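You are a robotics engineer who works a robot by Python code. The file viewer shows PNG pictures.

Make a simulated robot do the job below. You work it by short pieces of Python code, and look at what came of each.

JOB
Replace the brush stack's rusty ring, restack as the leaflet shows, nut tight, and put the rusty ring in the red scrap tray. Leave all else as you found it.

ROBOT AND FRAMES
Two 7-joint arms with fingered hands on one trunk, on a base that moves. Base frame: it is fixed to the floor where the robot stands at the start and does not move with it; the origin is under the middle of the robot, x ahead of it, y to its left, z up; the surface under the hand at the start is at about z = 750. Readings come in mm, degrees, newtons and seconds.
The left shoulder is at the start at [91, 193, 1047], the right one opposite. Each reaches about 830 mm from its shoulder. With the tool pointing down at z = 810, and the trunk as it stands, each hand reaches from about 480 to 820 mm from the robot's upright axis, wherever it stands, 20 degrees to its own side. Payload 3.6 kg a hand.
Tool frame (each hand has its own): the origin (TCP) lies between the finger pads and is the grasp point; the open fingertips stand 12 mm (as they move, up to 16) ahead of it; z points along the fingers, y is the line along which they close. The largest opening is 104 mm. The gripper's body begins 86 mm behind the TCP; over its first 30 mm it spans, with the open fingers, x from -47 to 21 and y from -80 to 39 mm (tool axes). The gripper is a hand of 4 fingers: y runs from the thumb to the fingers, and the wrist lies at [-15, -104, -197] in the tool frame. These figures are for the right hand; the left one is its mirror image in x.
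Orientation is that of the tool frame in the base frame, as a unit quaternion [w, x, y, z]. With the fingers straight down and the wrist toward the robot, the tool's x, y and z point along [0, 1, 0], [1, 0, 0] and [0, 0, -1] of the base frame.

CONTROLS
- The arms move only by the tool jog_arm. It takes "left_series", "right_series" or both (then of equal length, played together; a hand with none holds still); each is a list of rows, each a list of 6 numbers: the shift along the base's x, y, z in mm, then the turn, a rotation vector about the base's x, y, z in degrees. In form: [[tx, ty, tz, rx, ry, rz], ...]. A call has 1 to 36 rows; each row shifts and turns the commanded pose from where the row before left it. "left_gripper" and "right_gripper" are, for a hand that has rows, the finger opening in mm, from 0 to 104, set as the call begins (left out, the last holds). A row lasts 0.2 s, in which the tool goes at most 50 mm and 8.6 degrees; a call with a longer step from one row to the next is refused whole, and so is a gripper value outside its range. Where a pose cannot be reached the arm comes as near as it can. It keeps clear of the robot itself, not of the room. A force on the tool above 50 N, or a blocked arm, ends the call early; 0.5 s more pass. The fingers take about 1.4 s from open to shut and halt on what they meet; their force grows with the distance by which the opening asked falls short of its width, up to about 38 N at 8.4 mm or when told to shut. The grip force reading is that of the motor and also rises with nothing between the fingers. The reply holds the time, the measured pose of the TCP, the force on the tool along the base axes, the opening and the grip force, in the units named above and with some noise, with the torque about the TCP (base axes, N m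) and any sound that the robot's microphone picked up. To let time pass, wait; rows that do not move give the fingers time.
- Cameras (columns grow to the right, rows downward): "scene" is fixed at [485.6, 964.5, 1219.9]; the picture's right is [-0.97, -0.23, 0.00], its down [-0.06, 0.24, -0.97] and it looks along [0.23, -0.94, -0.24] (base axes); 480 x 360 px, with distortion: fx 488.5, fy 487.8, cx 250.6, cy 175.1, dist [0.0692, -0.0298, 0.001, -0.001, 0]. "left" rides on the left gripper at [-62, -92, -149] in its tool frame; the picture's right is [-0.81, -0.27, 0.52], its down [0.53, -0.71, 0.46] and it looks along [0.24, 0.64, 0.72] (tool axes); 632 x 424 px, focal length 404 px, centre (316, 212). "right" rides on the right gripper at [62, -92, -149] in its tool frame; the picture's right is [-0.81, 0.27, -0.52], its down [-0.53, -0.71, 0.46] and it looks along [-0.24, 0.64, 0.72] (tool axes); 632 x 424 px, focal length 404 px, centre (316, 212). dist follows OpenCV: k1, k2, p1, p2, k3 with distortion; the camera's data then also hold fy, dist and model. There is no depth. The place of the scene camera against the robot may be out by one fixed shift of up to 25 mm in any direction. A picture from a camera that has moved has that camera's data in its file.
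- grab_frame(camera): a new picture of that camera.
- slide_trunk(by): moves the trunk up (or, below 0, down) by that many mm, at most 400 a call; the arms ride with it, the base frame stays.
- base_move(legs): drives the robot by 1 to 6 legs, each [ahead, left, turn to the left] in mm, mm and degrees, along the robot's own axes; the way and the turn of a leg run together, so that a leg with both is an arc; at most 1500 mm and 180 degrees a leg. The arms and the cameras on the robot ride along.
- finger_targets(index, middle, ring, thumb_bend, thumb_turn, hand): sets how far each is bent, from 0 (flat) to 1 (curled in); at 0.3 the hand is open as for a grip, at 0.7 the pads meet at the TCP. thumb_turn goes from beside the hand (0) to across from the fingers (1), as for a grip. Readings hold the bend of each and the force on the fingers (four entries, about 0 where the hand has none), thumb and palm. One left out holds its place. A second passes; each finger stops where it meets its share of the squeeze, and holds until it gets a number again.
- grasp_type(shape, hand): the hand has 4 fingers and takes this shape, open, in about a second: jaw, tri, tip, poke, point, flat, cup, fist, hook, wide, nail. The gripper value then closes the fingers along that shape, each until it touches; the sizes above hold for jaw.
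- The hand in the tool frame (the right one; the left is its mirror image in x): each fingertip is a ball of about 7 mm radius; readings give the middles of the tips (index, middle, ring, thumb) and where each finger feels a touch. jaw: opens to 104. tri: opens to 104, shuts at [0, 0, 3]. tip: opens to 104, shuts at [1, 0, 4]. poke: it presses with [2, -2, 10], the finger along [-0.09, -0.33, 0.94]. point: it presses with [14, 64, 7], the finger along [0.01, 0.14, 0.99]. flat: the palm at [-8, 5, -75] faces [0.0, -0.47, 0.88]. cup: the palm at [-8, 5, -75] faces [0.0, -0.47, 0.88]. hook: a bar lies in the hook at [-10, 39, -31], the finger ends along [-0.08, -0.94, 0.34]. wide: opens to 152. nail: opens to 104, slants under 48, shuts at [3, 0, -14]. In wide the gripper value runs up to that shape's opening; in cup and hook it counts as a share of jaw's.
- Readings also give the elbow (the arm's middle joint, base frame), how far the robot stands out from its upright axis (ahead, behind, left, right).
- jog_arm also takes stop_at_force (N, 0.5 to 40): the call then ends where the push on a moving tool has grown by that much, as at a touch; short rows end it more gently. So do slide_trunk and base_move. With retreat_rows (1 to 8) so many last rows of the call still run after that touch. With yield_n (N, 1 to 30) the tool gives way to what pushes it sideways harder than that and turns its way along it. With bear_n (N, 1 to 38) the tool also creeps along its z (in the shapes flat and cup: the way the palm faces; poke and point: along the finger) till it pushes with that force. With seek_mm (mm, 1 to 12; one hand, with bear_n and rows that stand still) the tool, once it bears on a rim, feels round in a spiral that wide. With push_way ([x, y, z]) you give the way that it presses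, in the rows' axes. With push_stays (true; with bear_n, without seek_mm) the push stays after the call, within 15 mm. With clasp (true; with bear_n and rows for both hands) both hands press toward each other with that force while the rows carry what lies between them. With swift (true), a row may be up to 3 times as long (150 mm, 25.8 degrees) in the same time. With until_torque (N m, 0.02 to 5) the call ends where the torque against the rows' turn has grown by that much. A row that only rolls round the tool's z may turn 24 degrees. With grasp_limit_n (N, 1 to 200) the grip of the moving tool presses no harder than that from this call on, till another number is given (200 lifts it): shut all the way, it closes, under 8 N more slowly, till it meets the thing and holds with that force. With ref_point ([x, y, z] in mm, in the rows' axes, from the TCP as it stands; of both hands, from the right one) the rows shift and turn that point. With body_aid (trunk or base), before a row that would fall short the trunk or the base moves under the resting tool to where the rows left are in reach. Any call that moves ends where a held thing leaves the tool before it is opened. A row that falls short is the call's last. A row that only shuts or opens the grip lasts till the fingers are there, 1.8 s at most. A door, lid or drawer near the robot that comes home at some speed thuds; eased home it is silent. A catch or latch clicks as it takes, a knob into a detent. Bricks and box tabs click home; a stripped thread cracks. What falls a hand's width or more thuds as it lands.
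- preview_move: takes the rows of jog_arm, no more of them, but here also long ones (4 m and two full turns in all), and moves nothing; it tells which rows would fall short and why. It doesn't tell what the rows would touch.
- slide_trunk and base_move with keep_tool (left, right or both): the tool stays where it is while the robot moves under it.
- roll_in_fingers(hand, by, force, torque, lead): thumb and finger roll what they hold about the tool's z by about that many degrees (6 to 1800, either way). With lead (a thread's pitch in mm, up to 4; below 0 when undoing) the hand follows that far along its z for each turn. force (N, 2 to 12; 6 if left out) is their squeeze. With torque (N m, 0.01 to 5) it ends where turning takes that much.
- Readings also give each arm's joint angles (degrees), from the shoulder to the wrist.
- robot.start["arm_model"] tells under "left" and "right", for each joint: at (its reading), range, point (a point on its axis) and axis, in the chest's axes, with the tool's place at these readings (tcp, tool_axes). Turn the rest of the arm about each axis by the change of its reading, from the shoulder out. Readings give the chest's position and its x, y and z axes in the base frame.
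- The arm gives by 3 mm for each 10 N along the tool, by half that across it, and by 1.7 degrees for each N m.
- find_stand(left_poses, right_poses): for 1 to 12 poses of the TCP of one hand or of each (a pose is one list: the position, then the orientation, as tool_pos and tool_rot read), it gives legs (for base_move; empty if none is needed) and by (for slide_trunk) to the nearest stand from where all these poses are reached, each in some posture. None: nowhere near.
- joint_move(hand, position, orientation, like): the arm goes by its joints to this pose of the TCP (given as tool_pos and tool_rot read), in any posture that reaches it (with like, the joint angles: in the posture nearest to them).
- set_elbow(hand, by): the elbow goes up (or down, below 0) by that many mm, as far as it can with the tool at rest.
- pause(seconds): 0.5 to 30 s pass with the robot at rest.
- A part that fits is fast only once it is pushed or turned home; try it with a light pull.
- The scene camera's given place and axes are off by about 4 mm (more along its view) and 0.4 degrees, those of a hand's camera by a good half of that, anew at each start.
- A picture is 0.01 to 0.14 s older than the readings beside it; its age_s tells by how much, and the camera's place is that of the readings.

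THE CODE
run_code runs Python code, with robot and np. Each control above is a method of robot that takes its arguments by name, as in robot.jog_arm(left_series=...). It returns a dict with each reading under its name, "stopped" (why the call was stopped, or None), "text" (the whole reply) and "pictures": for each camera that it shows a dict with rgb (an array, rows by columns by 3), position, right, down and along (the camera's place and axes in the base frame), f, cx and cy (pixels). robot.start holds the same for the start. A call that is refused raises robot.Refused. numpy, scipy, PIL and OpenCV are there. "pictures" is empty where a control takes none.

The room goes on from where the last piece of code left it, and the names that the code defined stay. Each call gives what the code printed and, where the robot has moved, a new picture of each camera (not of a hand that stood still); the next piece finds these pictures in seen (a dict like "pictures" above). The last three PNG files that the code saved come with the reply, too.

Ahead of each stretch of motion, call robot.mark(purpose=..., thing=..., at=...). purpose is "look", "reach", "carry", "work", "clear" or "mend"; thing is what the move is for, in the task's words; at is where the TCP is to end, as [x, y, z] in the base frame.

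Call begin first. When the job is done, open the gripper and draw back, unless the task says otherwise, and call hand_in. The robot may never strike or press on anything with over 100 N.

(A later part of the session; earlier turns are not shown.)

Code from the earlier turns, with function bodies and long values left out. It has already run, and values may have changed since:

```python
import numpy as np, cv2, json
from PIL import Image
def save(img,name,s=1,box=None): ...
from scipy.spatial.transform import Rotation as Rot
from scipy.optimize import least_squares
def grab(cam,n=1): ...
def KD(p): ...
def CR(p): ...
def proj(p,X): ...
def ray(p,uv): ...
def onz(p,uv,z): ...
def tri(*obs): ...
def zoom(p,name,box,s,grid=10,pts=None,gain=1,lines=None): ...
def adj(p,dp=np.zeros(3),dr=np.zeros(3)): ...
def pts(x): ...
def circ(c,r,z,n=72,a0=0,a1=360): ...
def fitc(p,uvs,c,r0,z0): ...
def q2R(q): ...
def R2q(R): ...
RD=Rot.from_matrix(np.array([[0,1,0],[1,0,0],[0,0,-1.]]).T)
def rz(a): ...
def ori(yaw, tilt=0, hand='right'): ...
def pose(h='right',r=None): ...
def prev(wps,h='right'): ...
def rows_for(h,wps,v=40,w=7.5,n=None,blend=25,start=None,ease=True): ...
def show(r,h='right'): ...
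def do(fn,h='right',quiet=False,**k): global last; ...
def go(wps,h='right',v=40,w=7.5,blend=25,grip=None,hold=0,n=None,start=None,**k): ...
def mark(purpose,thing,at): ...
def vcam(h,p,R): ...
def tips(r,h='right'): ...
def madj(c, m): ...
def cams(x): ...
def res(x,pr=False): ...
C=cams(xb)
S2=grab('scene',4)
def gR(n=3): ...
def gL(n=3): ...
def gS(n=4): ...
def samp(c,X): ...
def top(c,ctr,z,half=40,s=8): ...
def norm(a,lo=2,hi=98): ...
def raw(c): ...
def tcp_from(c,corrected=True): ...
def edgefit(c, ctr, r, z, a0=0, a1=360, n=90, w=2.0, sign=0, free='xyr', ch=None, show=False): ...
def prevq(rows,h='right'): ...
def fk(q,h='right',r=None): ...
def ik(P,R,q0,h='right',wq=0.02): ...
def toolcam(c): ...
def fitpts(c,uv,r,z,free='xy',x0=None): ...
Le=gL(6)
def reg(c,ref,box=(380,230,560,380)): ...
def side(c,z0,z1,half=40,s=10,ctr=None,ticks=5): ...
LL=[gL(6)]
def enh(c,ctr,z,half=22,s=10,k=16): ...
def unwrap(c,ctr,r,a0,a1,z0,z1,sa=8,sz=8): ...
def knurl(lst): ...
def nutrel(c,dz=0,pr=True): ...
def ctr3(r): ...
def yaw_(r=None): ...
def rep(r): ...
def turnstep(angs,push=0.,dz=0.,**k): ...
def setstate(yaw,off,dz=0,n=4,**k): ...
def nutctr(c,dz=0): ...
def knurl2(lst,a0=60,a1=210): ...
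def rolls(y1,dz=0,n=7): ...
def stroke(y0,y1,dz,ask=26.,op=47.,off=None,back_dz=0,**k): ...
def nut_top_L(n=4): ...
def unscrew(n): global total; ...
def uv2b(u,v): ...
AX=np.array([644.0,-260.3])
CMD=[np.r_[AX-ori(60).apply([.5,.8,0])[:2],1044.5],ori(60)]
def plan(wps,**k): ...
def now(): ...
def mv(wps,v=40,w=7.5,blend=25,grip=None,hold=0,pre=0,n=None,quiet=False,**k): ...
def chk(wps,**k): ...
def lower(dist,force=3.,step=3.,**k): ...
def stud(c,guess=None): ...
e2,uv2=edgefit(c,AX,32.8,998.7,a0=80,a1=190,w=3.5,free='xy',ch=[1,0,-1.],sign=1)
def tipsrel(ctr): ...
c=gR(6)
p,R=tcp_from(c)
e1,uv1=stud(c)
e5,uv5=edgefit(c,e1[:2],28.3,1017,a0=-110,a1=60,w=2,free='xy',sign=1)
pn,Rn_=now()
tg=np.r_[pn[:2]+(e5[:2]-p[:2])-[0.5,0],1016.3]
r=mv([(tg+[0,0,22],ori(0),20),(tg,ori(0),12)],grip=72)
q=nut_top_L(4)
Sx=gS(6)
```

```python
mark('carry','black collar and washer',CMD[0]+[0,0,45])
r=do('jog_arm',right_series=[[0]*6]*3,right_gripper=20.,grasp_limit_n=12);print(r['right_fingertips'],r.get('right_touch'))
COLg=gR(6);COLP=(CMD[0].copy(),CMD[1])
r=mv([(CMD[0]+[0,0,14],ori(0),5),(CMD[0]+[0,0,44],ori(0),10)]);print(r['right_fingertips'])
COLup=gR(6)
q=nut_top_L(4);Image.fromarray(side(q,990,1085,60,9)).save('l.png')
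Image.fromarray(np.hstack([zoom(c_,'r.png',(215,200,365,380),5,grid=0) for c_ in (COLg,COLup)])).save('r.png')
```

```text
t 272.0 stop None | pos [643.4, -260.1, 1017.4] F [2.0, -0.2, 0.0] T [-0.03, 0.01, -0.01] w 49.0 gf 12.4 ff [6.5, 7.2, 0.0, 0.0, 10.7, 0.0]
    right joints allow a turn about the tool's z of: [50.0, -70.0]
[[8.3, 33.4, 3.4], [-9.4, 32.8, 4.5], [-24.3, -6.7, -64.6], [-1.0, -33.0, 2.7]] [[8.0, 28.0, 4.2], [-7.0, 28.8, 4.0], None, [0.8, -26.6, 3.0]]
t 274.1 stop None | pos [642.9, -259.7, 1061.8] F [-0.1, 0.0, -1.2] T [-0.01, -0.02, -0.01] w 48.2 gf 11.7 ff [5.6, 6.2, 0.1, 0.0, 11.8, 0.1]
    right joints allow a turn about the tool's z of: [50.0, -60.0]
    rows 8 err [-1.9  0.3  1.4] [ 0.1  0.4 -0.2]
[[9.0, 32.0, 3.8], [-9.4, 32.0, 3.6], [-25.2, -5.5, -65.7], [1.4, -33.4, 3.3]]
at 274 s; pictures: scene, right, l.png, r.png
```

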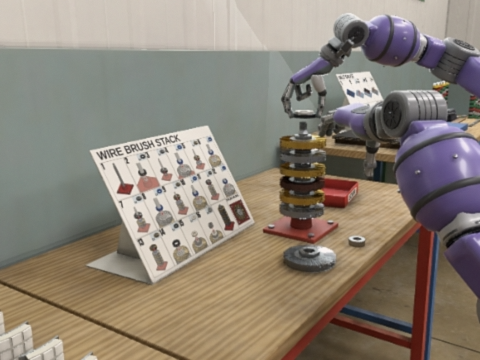

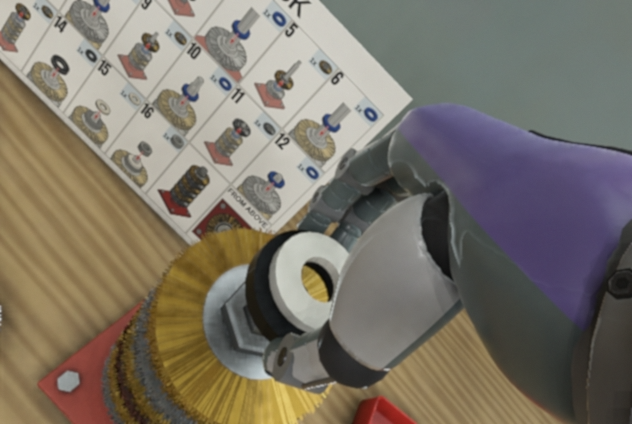

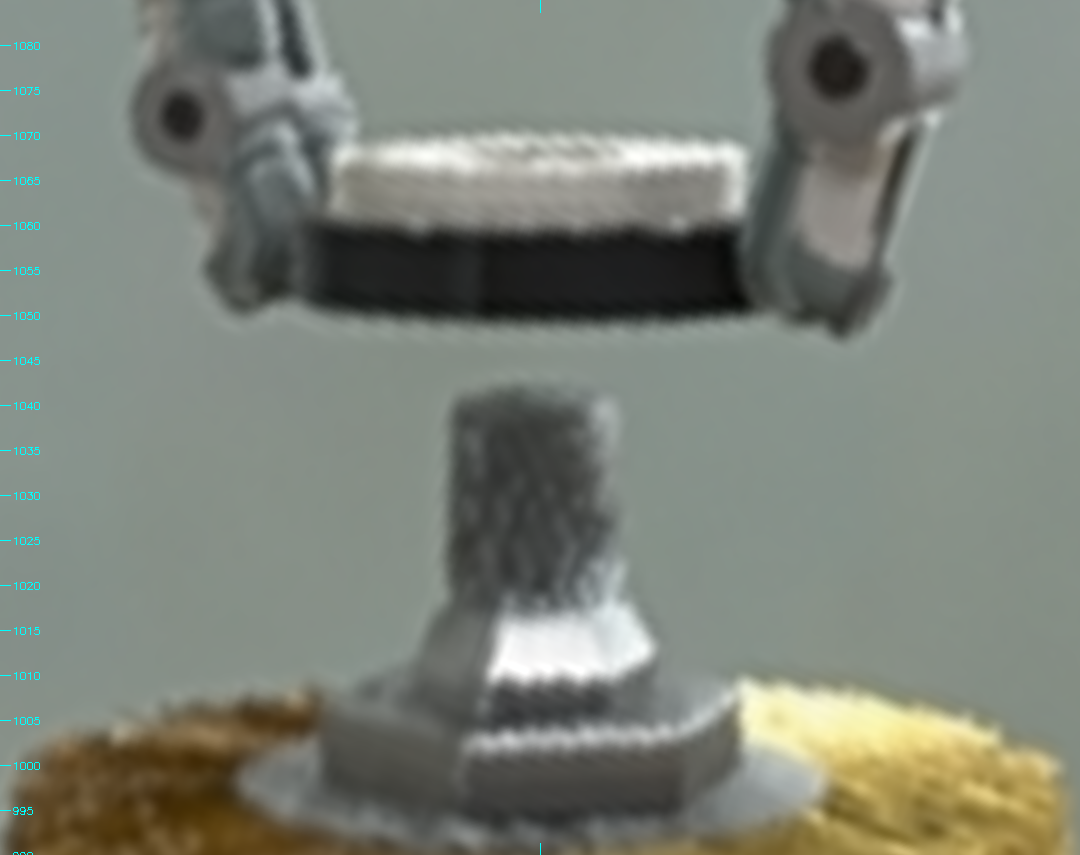

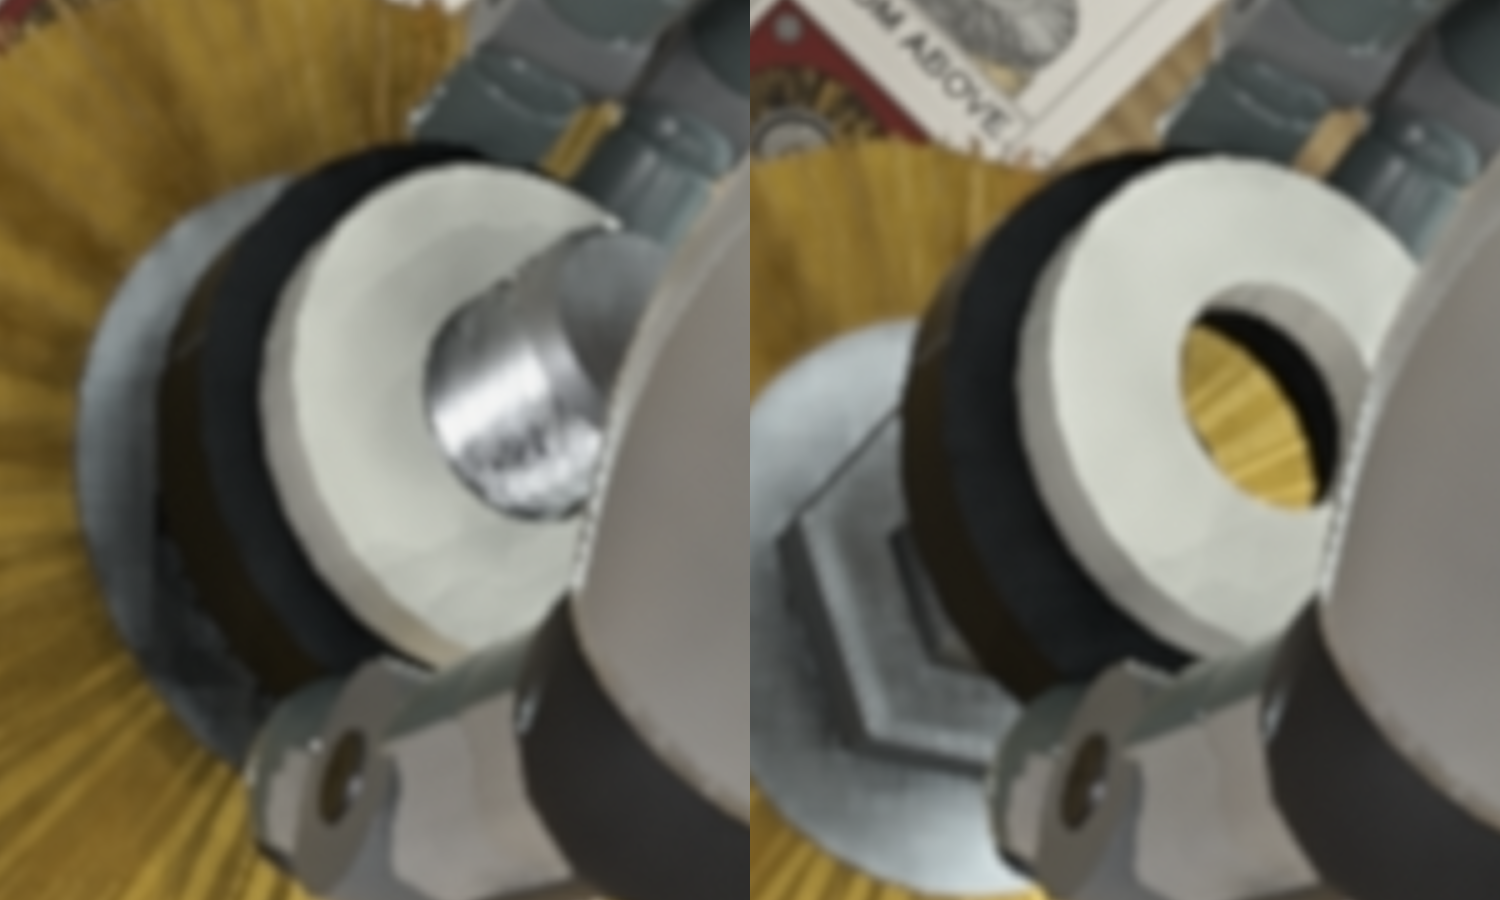

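```python
COL=uv2b(532,-82)
CMD[0]=now()[0]
mark('carry','black collar and washer',np.r_[COL,762])
wps=[(np.r_[AX+[-150,5],1062],ori(0),32,60),(np.r_[COL,850],ori(0),40,40),(np.r_[COL,772],ori(0),25)]
if chk(wps):
    r=mv(wps);CMD[0]=now()[0]
    r=lower(15,2.5,step=2.5)
    c=gR(4);zoom(c,'r.png',(215,200,365,380),5,grid=0)
    Sx=gS(6);Image.fromarray(side(Sx,735,800,60,9,ctr=CMD[0][:2])).save('s.png')
```

```text
16 ['every row is in reach']
t 277.7 stop None | pos [472.0, -260.8, 770.8] F [0.4, -0.9, -2.1] T [0.03, 0.03, -0.02] w 48.6 gf 11.6 ff [5.4, 6.6, 0.0, 0.0, 11.7, 0.0]
    right joints allow a turn about the tool's z of: [110.0, -220.0]
    rows 16 err [ 0.5 -0.9 -0.9] [-0.1  0.4 -0.2]
t 279.3 stop stopped in row 6 (right hand): the force on the tool changed by as much as was asked; the commanded pose now lies on the row's line, as far along as the tool got | pos [473.0, -261.1, 762.9] F [-1.0, 0.2, -1.4] T [0.02, -0.02, -0.02] w 48.2 gf 12.0 ff [5.8, 6.0, 0.0, 0.0, 10.9, 0.0]
    right joints allow a turn about the tool's z of: [110.0, -30.0] | stopped in row 6 (right hand): the force on the tool changed by as much as was asked; the commanded pose now lies on the row's line, as far along as the tool got
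    now [ 472.5 -260.9  763. ] [[9.1, 27.4, 4.5], [-7.2, 27.9, 4.9], None, [0.9, -29.5, 3.0]]
at 279 s; pictures: scene, right, r.png, s.png
```

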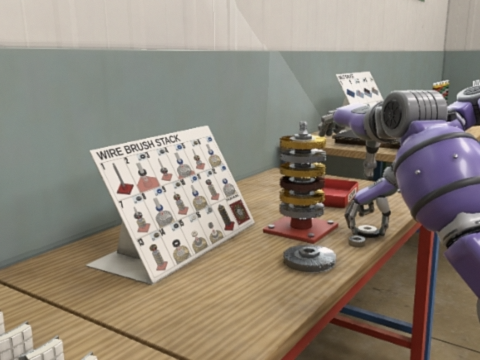

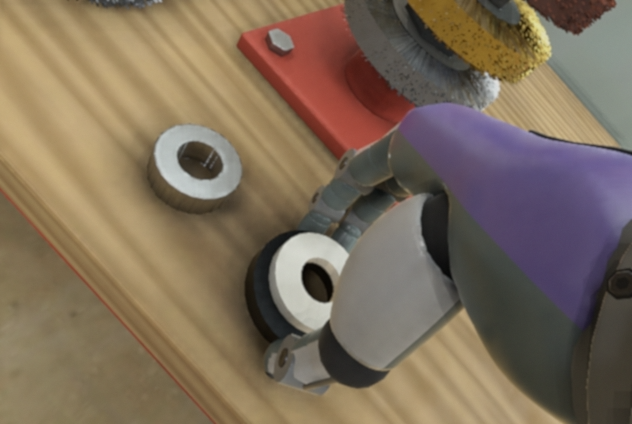

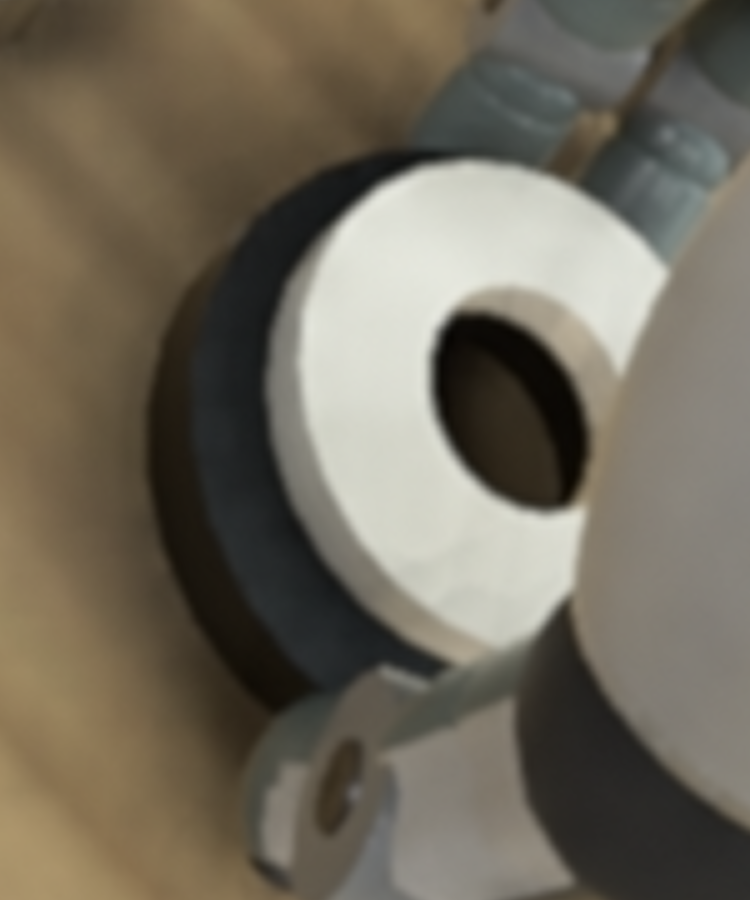

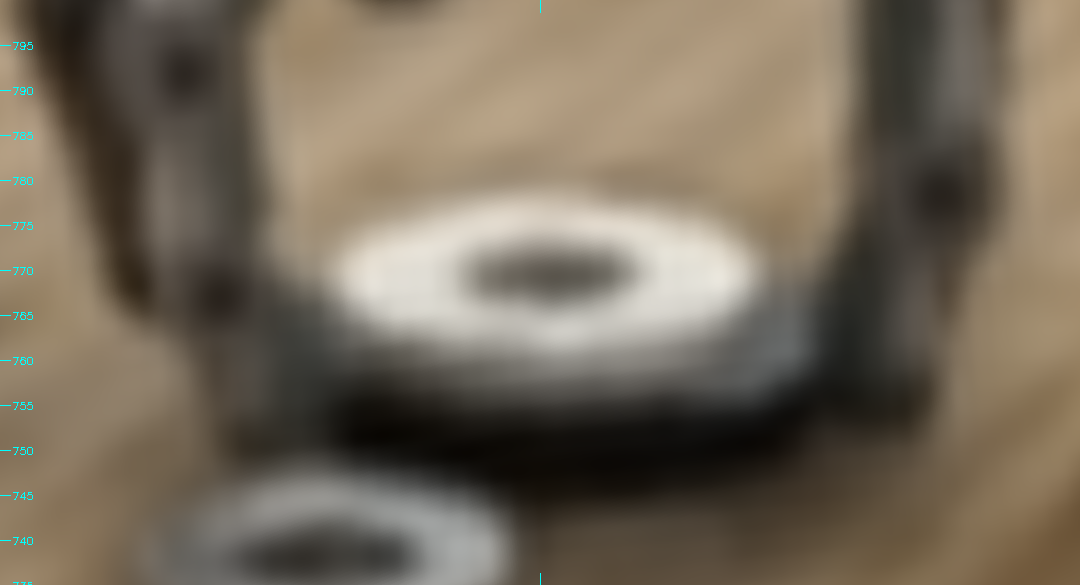

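```python
COLT=(CMD[0].copy(),CMD[1])
q=onz(COLup,[(226,303),(240,346)],1007)[:,:2];d=q[1]-q[0];print(q,np.linalg.norm(d),np.degrees(np.arctan2(d[1],d[0])),np.degrees(np.arctan2(*(q-AX).T[::-1])))
fa=(np.degrees(np.arctan2(d[1],d[0]))+90+30)%60-30;print('flat normal',fa)
mark('clear','black collar and washer',CMD[0]+[0,0,40])
r=do('jog_arm',right_series=[[0,0,0.5,0,0,0]],right_gripper=70.,quiet=True);CMD[0]=CMD[0]+[0,0,.5]
COLopen=gR(4)
mark('reach','top brass ring',np.r_[AX,1060])
r=mv([(CMD[0]+[0,0,45],ori(0),25,15),(np.r_[CMD[0][:2]+[15,0],1030],ori(fa/2),48,70),(np.r_[AX+[-45,0],1072],ori(fa),45,30),(np.r_[AX,1060],ori(fa),30)])
c=gR(6);zoom(c,'r.png',(180,240,330,395),6,grid=10)
```

```text
[[ 637.194 -237.134]
 [ 620.313 -253.568]] 23.55922777086292 -135.7710029143948 [106.372 164.134]
flat normal 14.228997085605187
t 283.9 stop None | pos [643.0, -260.0, 1058.2] F [0.1, 0.4, -0.3] T [0.0, -0.03, 0.04] w 72.5 gf 0.1 ff [0.0, 0.0, 0.0, 0.0, 0.0, 0.0]
    right joints allow a turn about the tool's z of: [60.0, -50.0]
    rows 13 err [-1.3 -0.7 -1.5] [ 0.   0.4 -0.1]
at 284 s; pictures: scene, right, r.png
```

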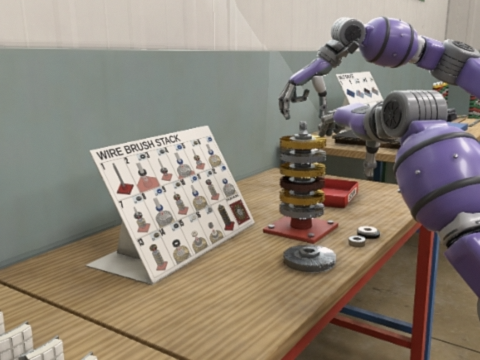

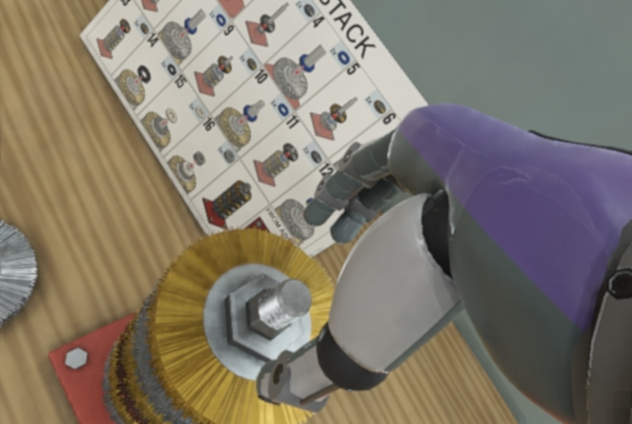

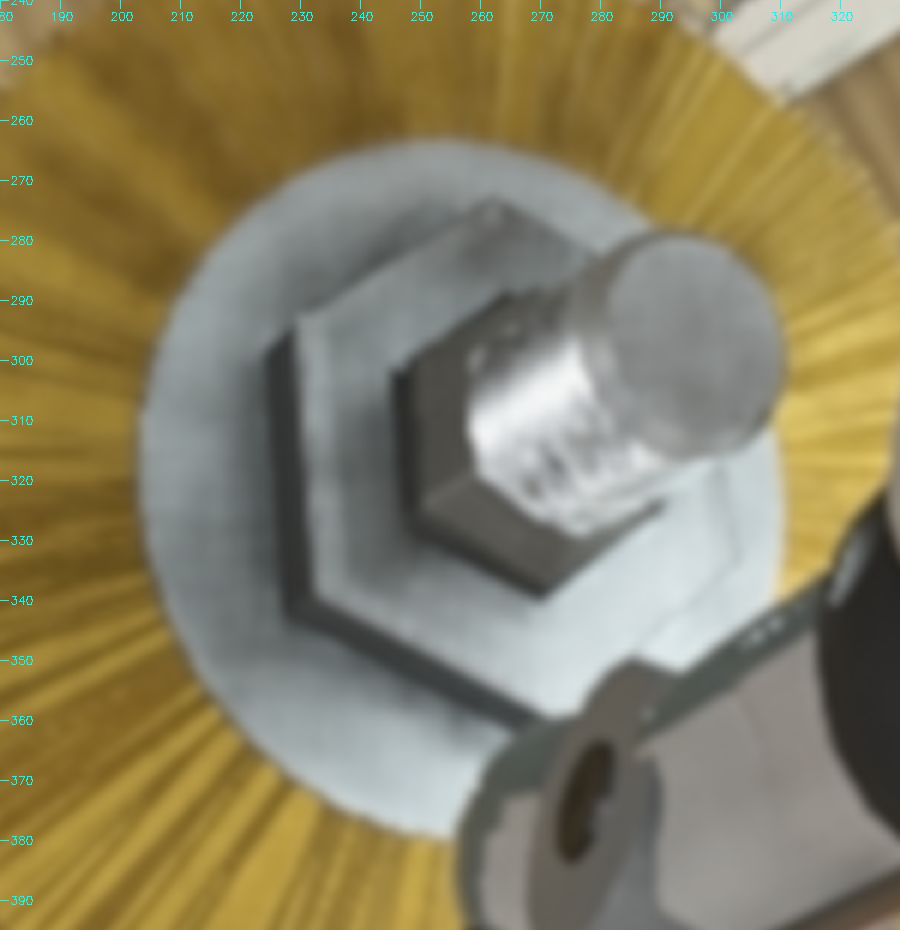

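```python
def hexpts(ctr,a,ang,z):
    t=np.radians(ang+30+60*np.arange(7));rc=a/np.cos(np.pi/6);return np.c_[ctr[0]+rc*np.cos(t),ctr[1]+rc*np.sin(t),np.full(7,z)]
def hexcorners(c,uv,z):
    q=onz(c,uv,z)[:,:2]
    best=None
    for a0 in (0,20,40):
        def f(u):
            H=hexpts(u[:2],u[2],u[3],z)[:6,:2];d=q[:,None]-H[None];k=np.linalg.norm(d,axis=2).argmin(1);return d[np.arange(len(q)),k].ravel()
        s=least_squares(f,np.r_[q.mean(0) if len(q)>4 else AX,20,a0])
        if best is None or s.cost<best.cost: best=s
    u=best.x.copy();u[3]=(u[3]+30)%60-30;return u,np.abs(best.fun).max()
u,e=hexcorners(c,[(262,273),(229.3,292.5),(232.3,339.3),(303.7,334)],1007);print(u,e)
p,R=tcp_from(c);print(p,yaw_(),(R*RD.inv()).as_euler('zyx',degrees=True))
e2,uv2=edgefit(c,AX,32.8,998.7,a0=10,a1=200,w=2.5,free='xy',ch=[-1,0,1.],sign=-1);print(e2)
e3,uv3=edgefit(c,AX,32.8,998.7,a0=10,a1=200,w=2.5,free='xyz',ch=[-1,0,1.],sign=-1);print(e3)
print(stud(c)[0])
print(hexcorners(c,[(245,302),(247,327),(270,340.3),(291,324.5)],1007))
```

```text
[ 643.139 -261.77    21.004   14.116] 0.4714534162193331
[ 642.337 -262.04  1058.838] 14.129363609791085 [14.077  0.413  0.01 ]
[ 642.764 -261.305  998.7     32.8      0.136]
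[ 642.235 -261.301  999.926   32.8      0.144]
[ 643.412 -261.681 1040.       8.25     0.157]
(array([ 643.857, -261.594,   12.763,   14.744]), np.float64(0.7056153409344006))
at 284 s; pictures: none, as the robot has not moved
```

```python
HEX=14.1
def orp(yaw,tilt=0,pitch=-1.6): return ori(yaw,tilt)*Rot.from_euler('x',pitch,degrees=True)
pn,_=now();CMD[0]=pn
tg=np.r_[pn[:2]+(np.array([643.0,-261.6])-p[:2]),1015]
mark('reach','top brass ring',np.r_[tg[:2],1009])
r=mv([(tg+[0,0,20],orp(HEX),20),(tg,orp(HEX),12)],grip=54)
r=do('jog_arm',right_series=[[0]*6]*4,bear_n=5.);print(r['right_fingertips'],r.get('right_touch'));tipsrel(AX)
q=nut_top_L(4);Image.fromarray(side(q,985,1050,55,12)).save('l.png')
```

```text
t 285.3 stop None | pos [644.2, -259.3, 1015.1] F [-0.7, 0.4, 0.5] T [0.02, 0.02, 0.0] w 52.3 gf 0.0 ff [0.0, 0.0, 0.1, 0.0, 0.0, 0.0]
    right joints allow a turn about the tool's z of: [70.0, -60.0]
    rows 5 err [1.1 1.  0.1] [-0.1  0.2 -0.3]
t 286.5 stop None | pos [644.0, -259.6, 1010.9] F [-0.5, -0.4, 5.2] T [0.01, 0.19, 0.02] w 53.1 gf 0.0 ff [0.0, 0.1, 0.1, 0.0, 4.9, 0.0]
    right joints allow a turn about the tool's z of: [70.0, -60.0]
[[9.2, 34.0, 4.1], [-9.1, 34.6, 4.2], [-25.7, -7.6, -56.2], [0.1, -34.8, 2.6]] [None, None, None, [4.7, -39.4, 10.6]]
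tips r,z [[35.5, 1007.7], [35.6, 1007.6], [26.5, 1066.9], [34.8, 1007.5]]
at 286 s; pictures: scene, right, l.png
```

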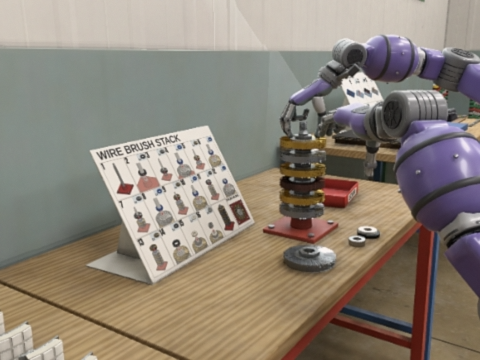

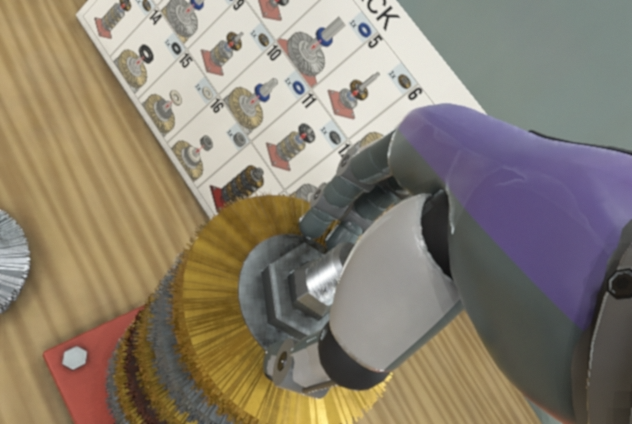

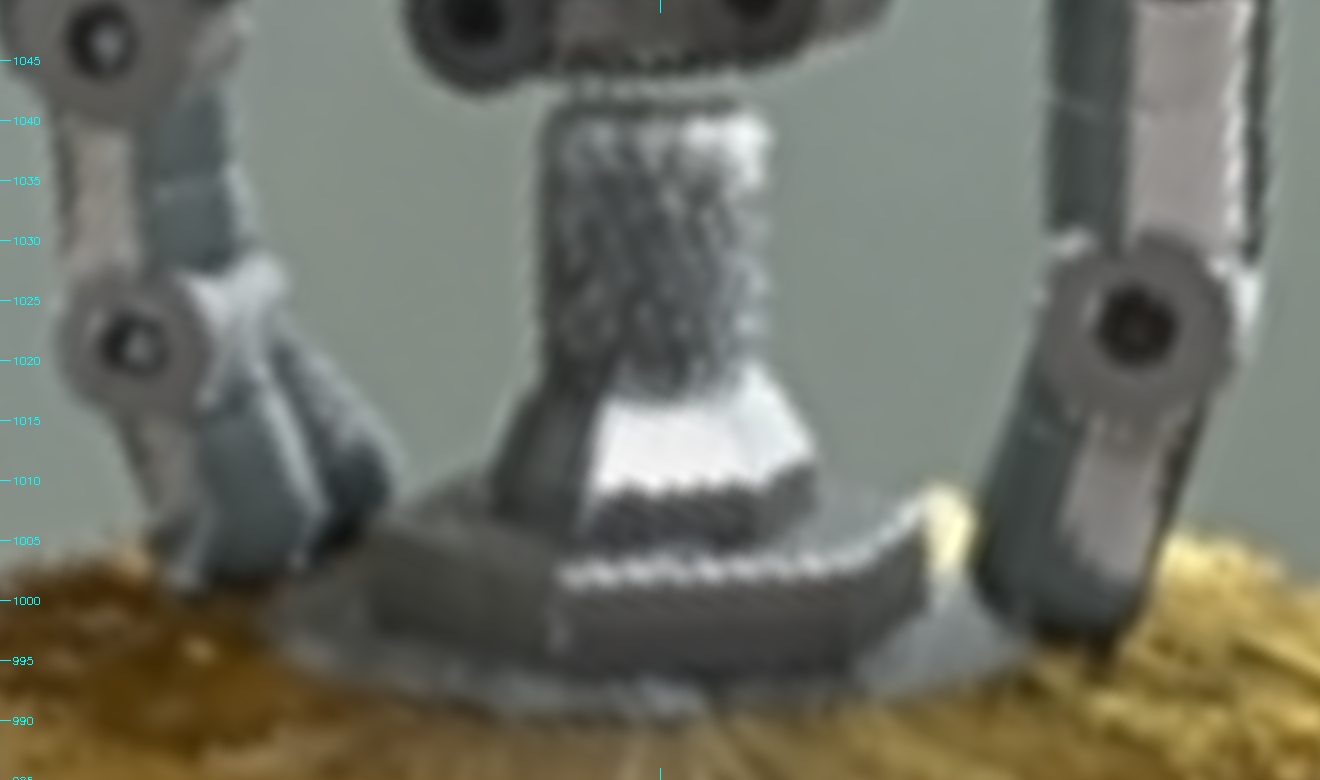

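```python
mark('work','top brass ring',np.r_[tg[:2],1009])
r=do('jog_arm',right_series=[[-0.4,-0.5,0]+list(map(float,np.degrees((orp(HEX,0,-0.3)*orp(HEX).inv()).as_rotvec())))]+[[0]*6]*2,bear_n=7.);print(r['right_fingertips'],r.get('right_touch'))
r=do('jog_arm',right_series=[[0]*6]*5,right_gripper=15.,grasp_limit_n=25,bear_n=7.);print(r['right_fingertips'],r.get('right_touch'));tipsrel(AX)
H6g=gR(6)
q=nut_top_L(4);Image.fromarray(side(q,985,1050,55,12)).save('l.png')
```

```text
t 287.5 stop None | pos [644.2, -259.5, 1010.8] F [0.5, 0.7, 6.5] T [-0.05, 0.17, -0.04] w 54.1 gf 0.0 ff [0.0, 1.4, 0.0, 0.1, 5.4, 0.0]
    right joints allow a turn about the tool's z of: [70.0, -60.0]
[[9.2, 34.0, 4.1], [-9.1, 34.6, 4.2], [-25.7, -7.6, -56.2], [-0.7, -35.2, 3.4]] [None, [-9.8, 33.0, 11.7], None, [3.6, -39.3, 12.1]]
t 289.0 stop None | pos [643.5, -258.6, 1016.3] F [0.6, -0.3, 16.3] T [-0.02, -0.15, 0.0] w 27.3 gf 25.3 ff [8.3, 18.3, 0.1, 0.0, 22.8, 0.1]
    right joints allow a turn about the tool's z of: [70.0, -60.0]
[[7.5, 12.2, 0.4], [-7.9, 23.2, 4.7], [-25.5, -7.1, -61.7], [0.3, -12.7, -0.1]] [[5.0, 10.5, 3.7], [-6.1, 21.8, 11.2], None, [0.2, -10.3, 1.5]]
tips r,z [[15.3, 1016.0], [24.5, 1011.9], [25.5, 1077.7], [12.5, 1016.1]]
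at 289 s; pictures: scene, right, l.png
```

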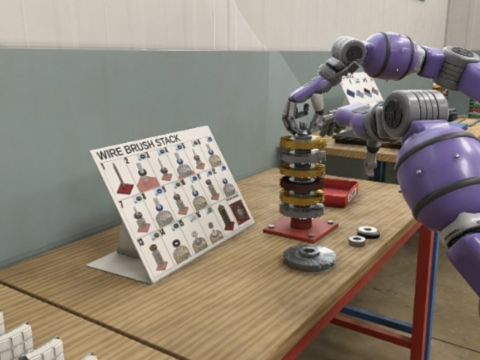

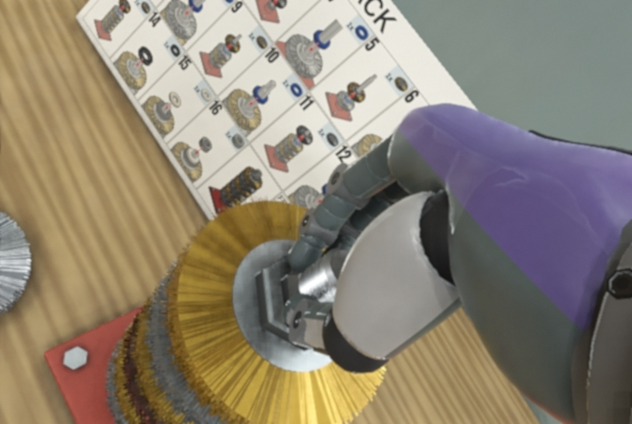

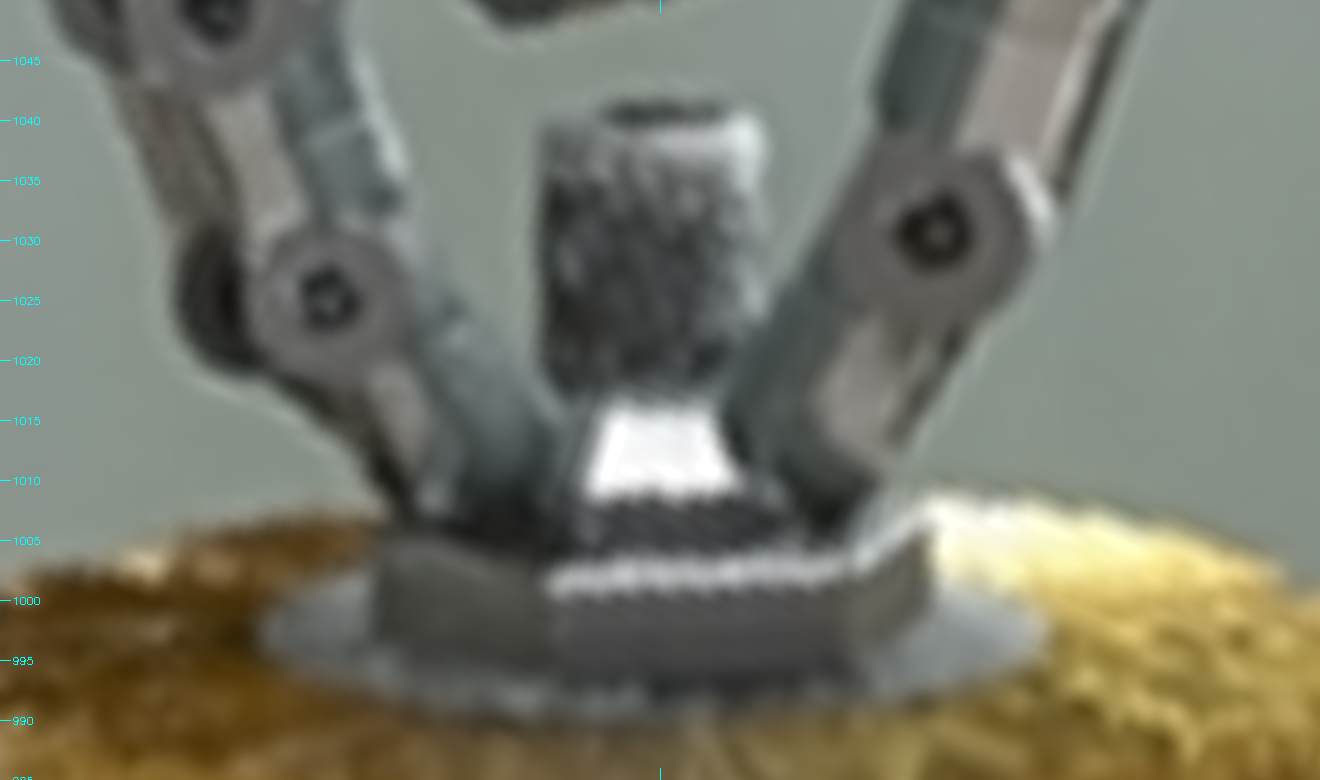

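```python
q,_=reg(Le,C['L1']);a=side(q,1020,1170,70,6,ticks=10)
q,_=reg(LL[0],C['L1']);b=side(q,1020,1170,70,6,ticks=10)
Image.fromarray(np.hstack([a,b])).save('l.png')
q=nut_top_L(4);Image.fromarray(side(q,990,1150,100,6,ticks=10)).save('r.png')
Image.fromarray(side(C['S'] | dict(rgb=S2['rgb']),1020,1200,110,5,ticks=10)).save('s.png')
print(np.degrees(np.arctan2(*(AX-C['L1']['position'][:2])[::-1])))
```

```text
-57.434455961499886
at 289 s; pictures: l.png, r.png, s.png
```

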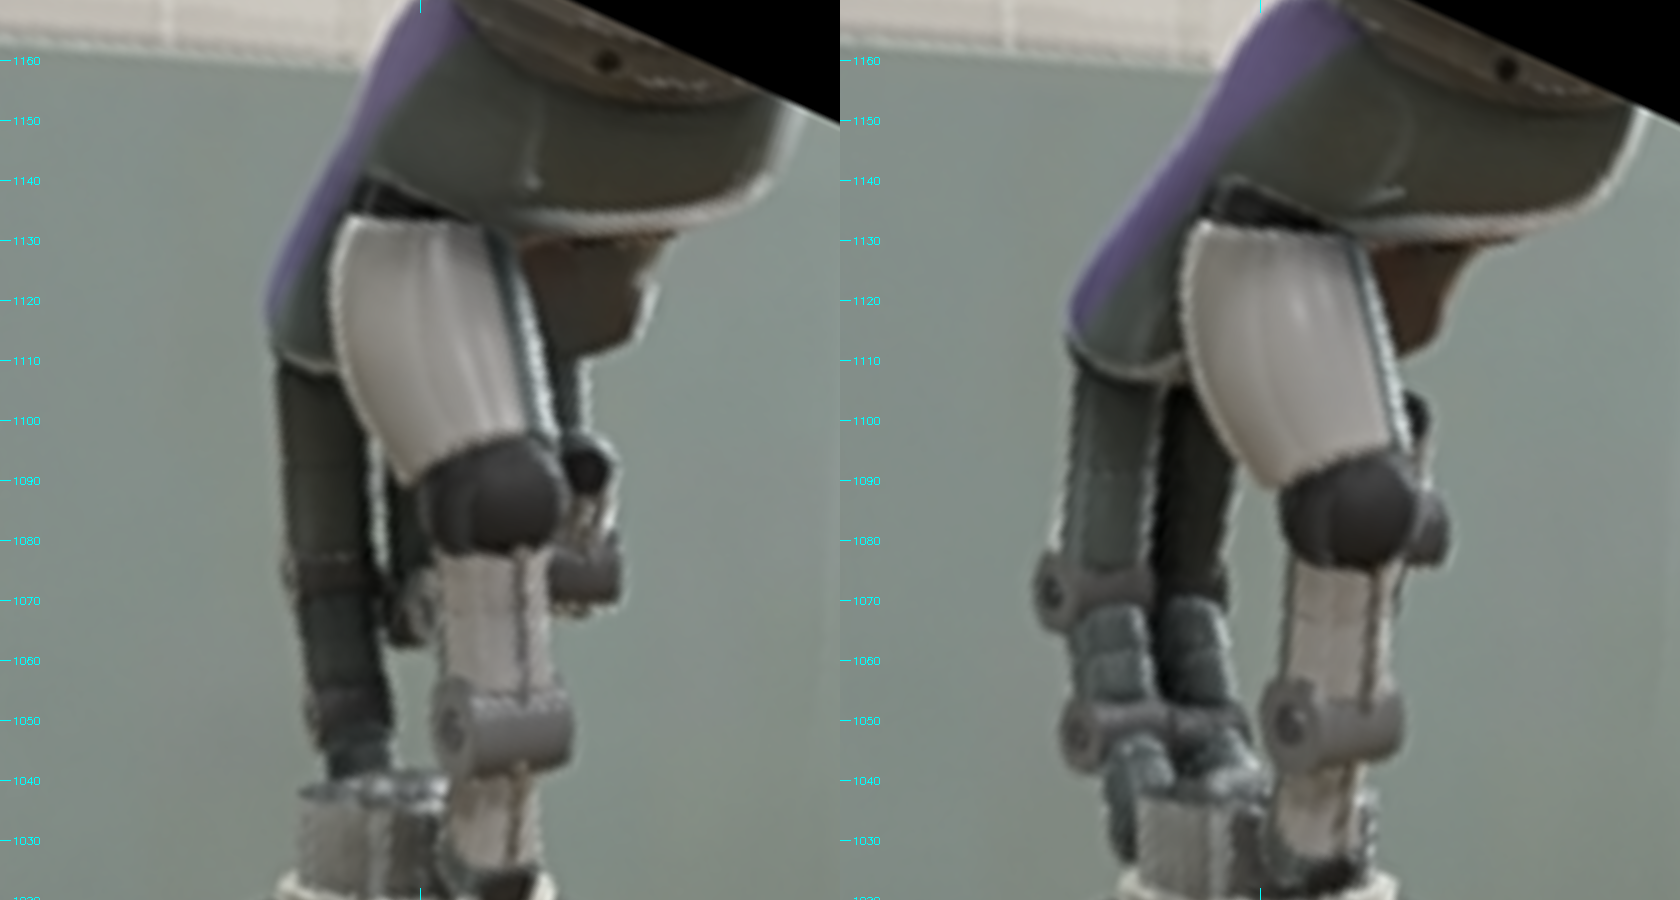

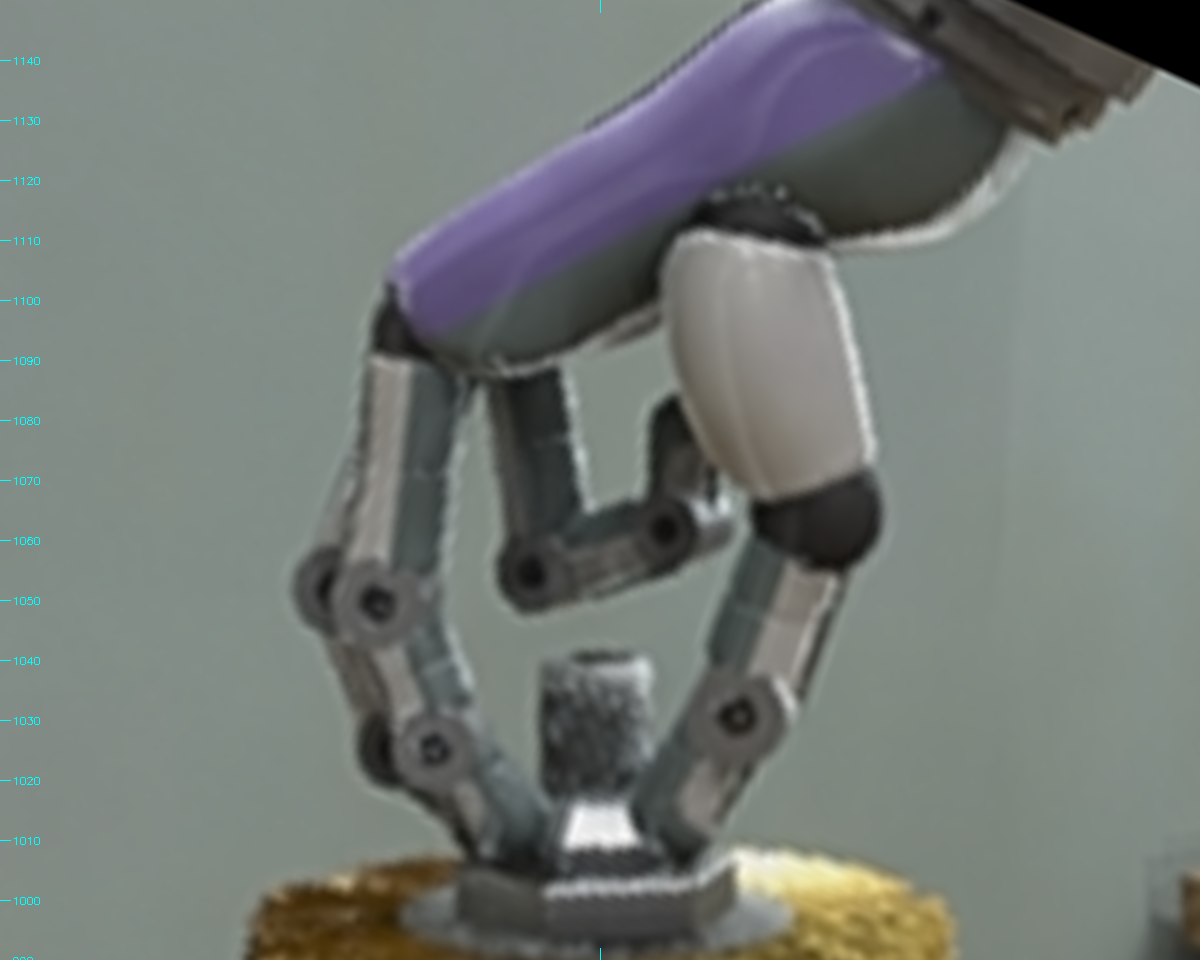

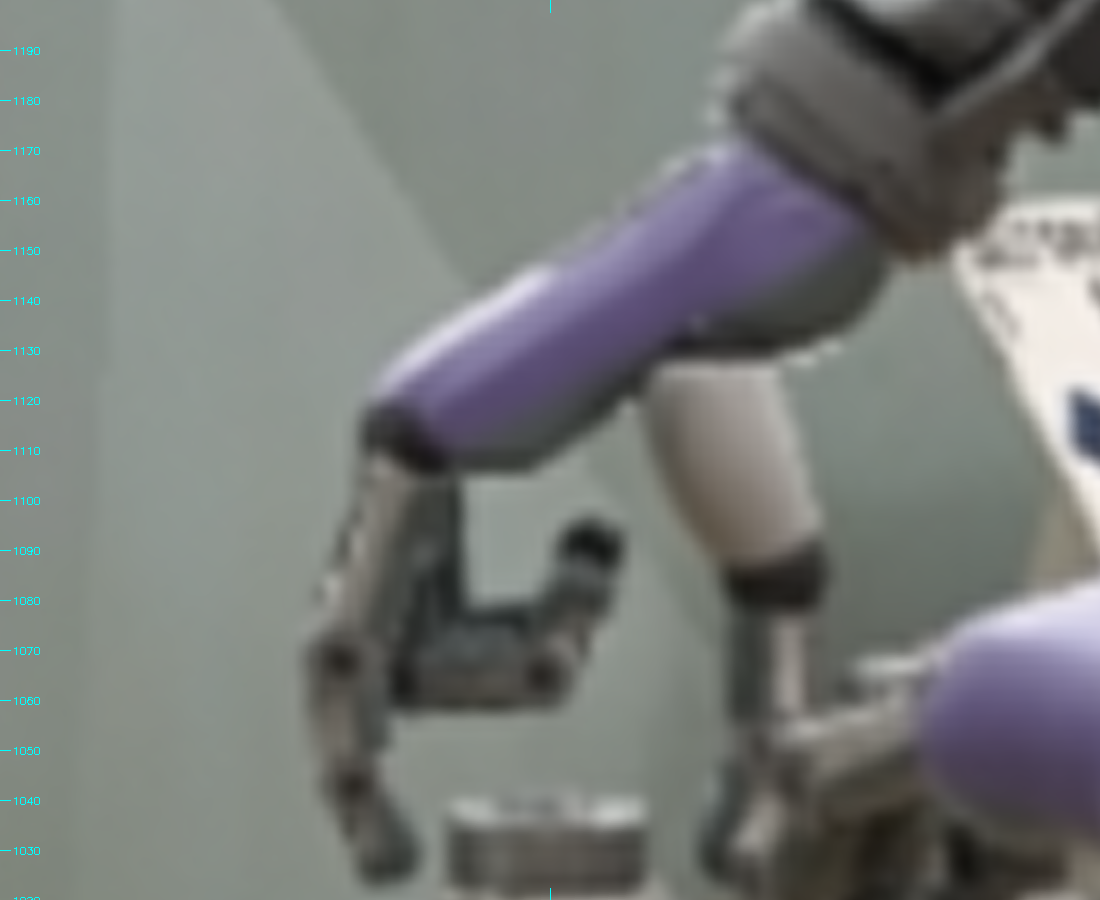

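```python
mark('mend','top brass ring',np.r_[AX,1075])
def org(yaw,tilt,pitch): return rz(yaw)*Rot.from_euler('y',pitch,degrees=True)*ori(0,tilt)
r=do('jog_arm',right_series=[[0]*6]*2,right_gripper=70.)
r=do('jog_arm',right_series=[[0,0,4,0,0,0],[0,0,8,0,0,0],[0,0,4,0,0,0]]);CMD[0],CMD[1]=now();CMD[1]=orp(HEX,0,-0.3)
YG=-16.;RG=org(YG,29,5)
t0=np.r_[AX,0]-rz(YG).apply([12,2,0])
print(chk([(np.r_[CMD[0][:2],1060],CMD[1],20),(t0+[0,0,1075],RG),(t0+[0,0,875],RG)]))
r=mv([(np.r_[CMD[0][:2],1058],CMD[1],20,10),(t0+[0,0,1072],RG)])
r=do('grasp_type',shape='wide',hand='right',quiet=True)
r=do('jog_arm',right_series=[[0]*6],right_gripper=132.,quiet=True);print(r['right_fingertips'],r['right_bend'])
r=do('finger_targets',hand='right',middle=0.,ring=0.,thumb_bend=0.15,thumb_turn=1.0);print(r['right_fingertips'],r['right_bend'])
print(RG.apply(r['right_fingertips']))
q=nut_top_L(4);Image.fromarray(side(q,980,1160,130,5,ticks=10)).save('l.png')
Sx=gS(6);Image.fromarray(side(Sx,980,1160,130,5,ticks=10)).save('s.png')
```

```text
t 291.5 stop None | pos [645.2, -258.6, 1017.7] F [-1.3, -0.5, 0.0] T [-0.02, 0.01, 0.0] w 71.9 gf 0.1 ff [0.0, 0.0, 0.0, 0.1, 0.0, 0.1]
    right joints allow a turn about the tool's z of: [70.0, -60.0]
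t 292.6 stop None | pos [642.8, -258.7, 1022.1] F [0.3, -0.6, 0.3] T [0.01, -0.01, -0.01] w 72.0 gf 0.1 ff [0.0, 0.0, 0.0, 0.0, 0.0, 0.1]
    right joints allow a turn about the tool's z of: [70.0, -60.0]
15 ['every row is in reach']
True
t 295.0 stop None | pos [633.1, -259.1, 1071.7] F [-0.9, -0.3, 0.0] T [-0.01, 0.0, 0.03] w 72.0 gf 0.0 ff [0.0, 0.0, 0.1, 0.1, 0.1, 0.0]
    right joints allow a turn about the tool's z of: [60.0, -90.0]
    rows 10 err [ 1.1 -0.3 -0.6] [ 0.4  0.2 -0.1]
[[6.3, 71.6, -7.0], [-11.2, 72.9, -4.9], [-28.1, 73.6, -7.9], [-0.5, -72.5, -6.0]] [0.22, 0.22, 0.21, 0.0, 1.0]
t 298.6 stop None | pos [633.2, -258.9, 1071.6] F [-0.3, -0.6, 0.4] T [0.04, 0.0, 0.0] w 129.7 gf 0.2 ff [0.1, 0.0, 0.0, 0.0, 0.0, 0.1]
[[5.8, 72.9, -6.2], [-11.3, 93.5, -10.5], [-32.0, 96.5, -22.6], [1.4, -72.2, -4.3]] [0.22, 0.09, 0.02, 0.2, 1.0]
[[ 71.069 -18.228   1.85 ]
 [ 85.719 -40.157  -4.458]
 [ 82.03  -64.036  -4.174]
 [-69.004  18.892  10.715]]
at 299 s; pictures: scene, right, l.png, s.png
```

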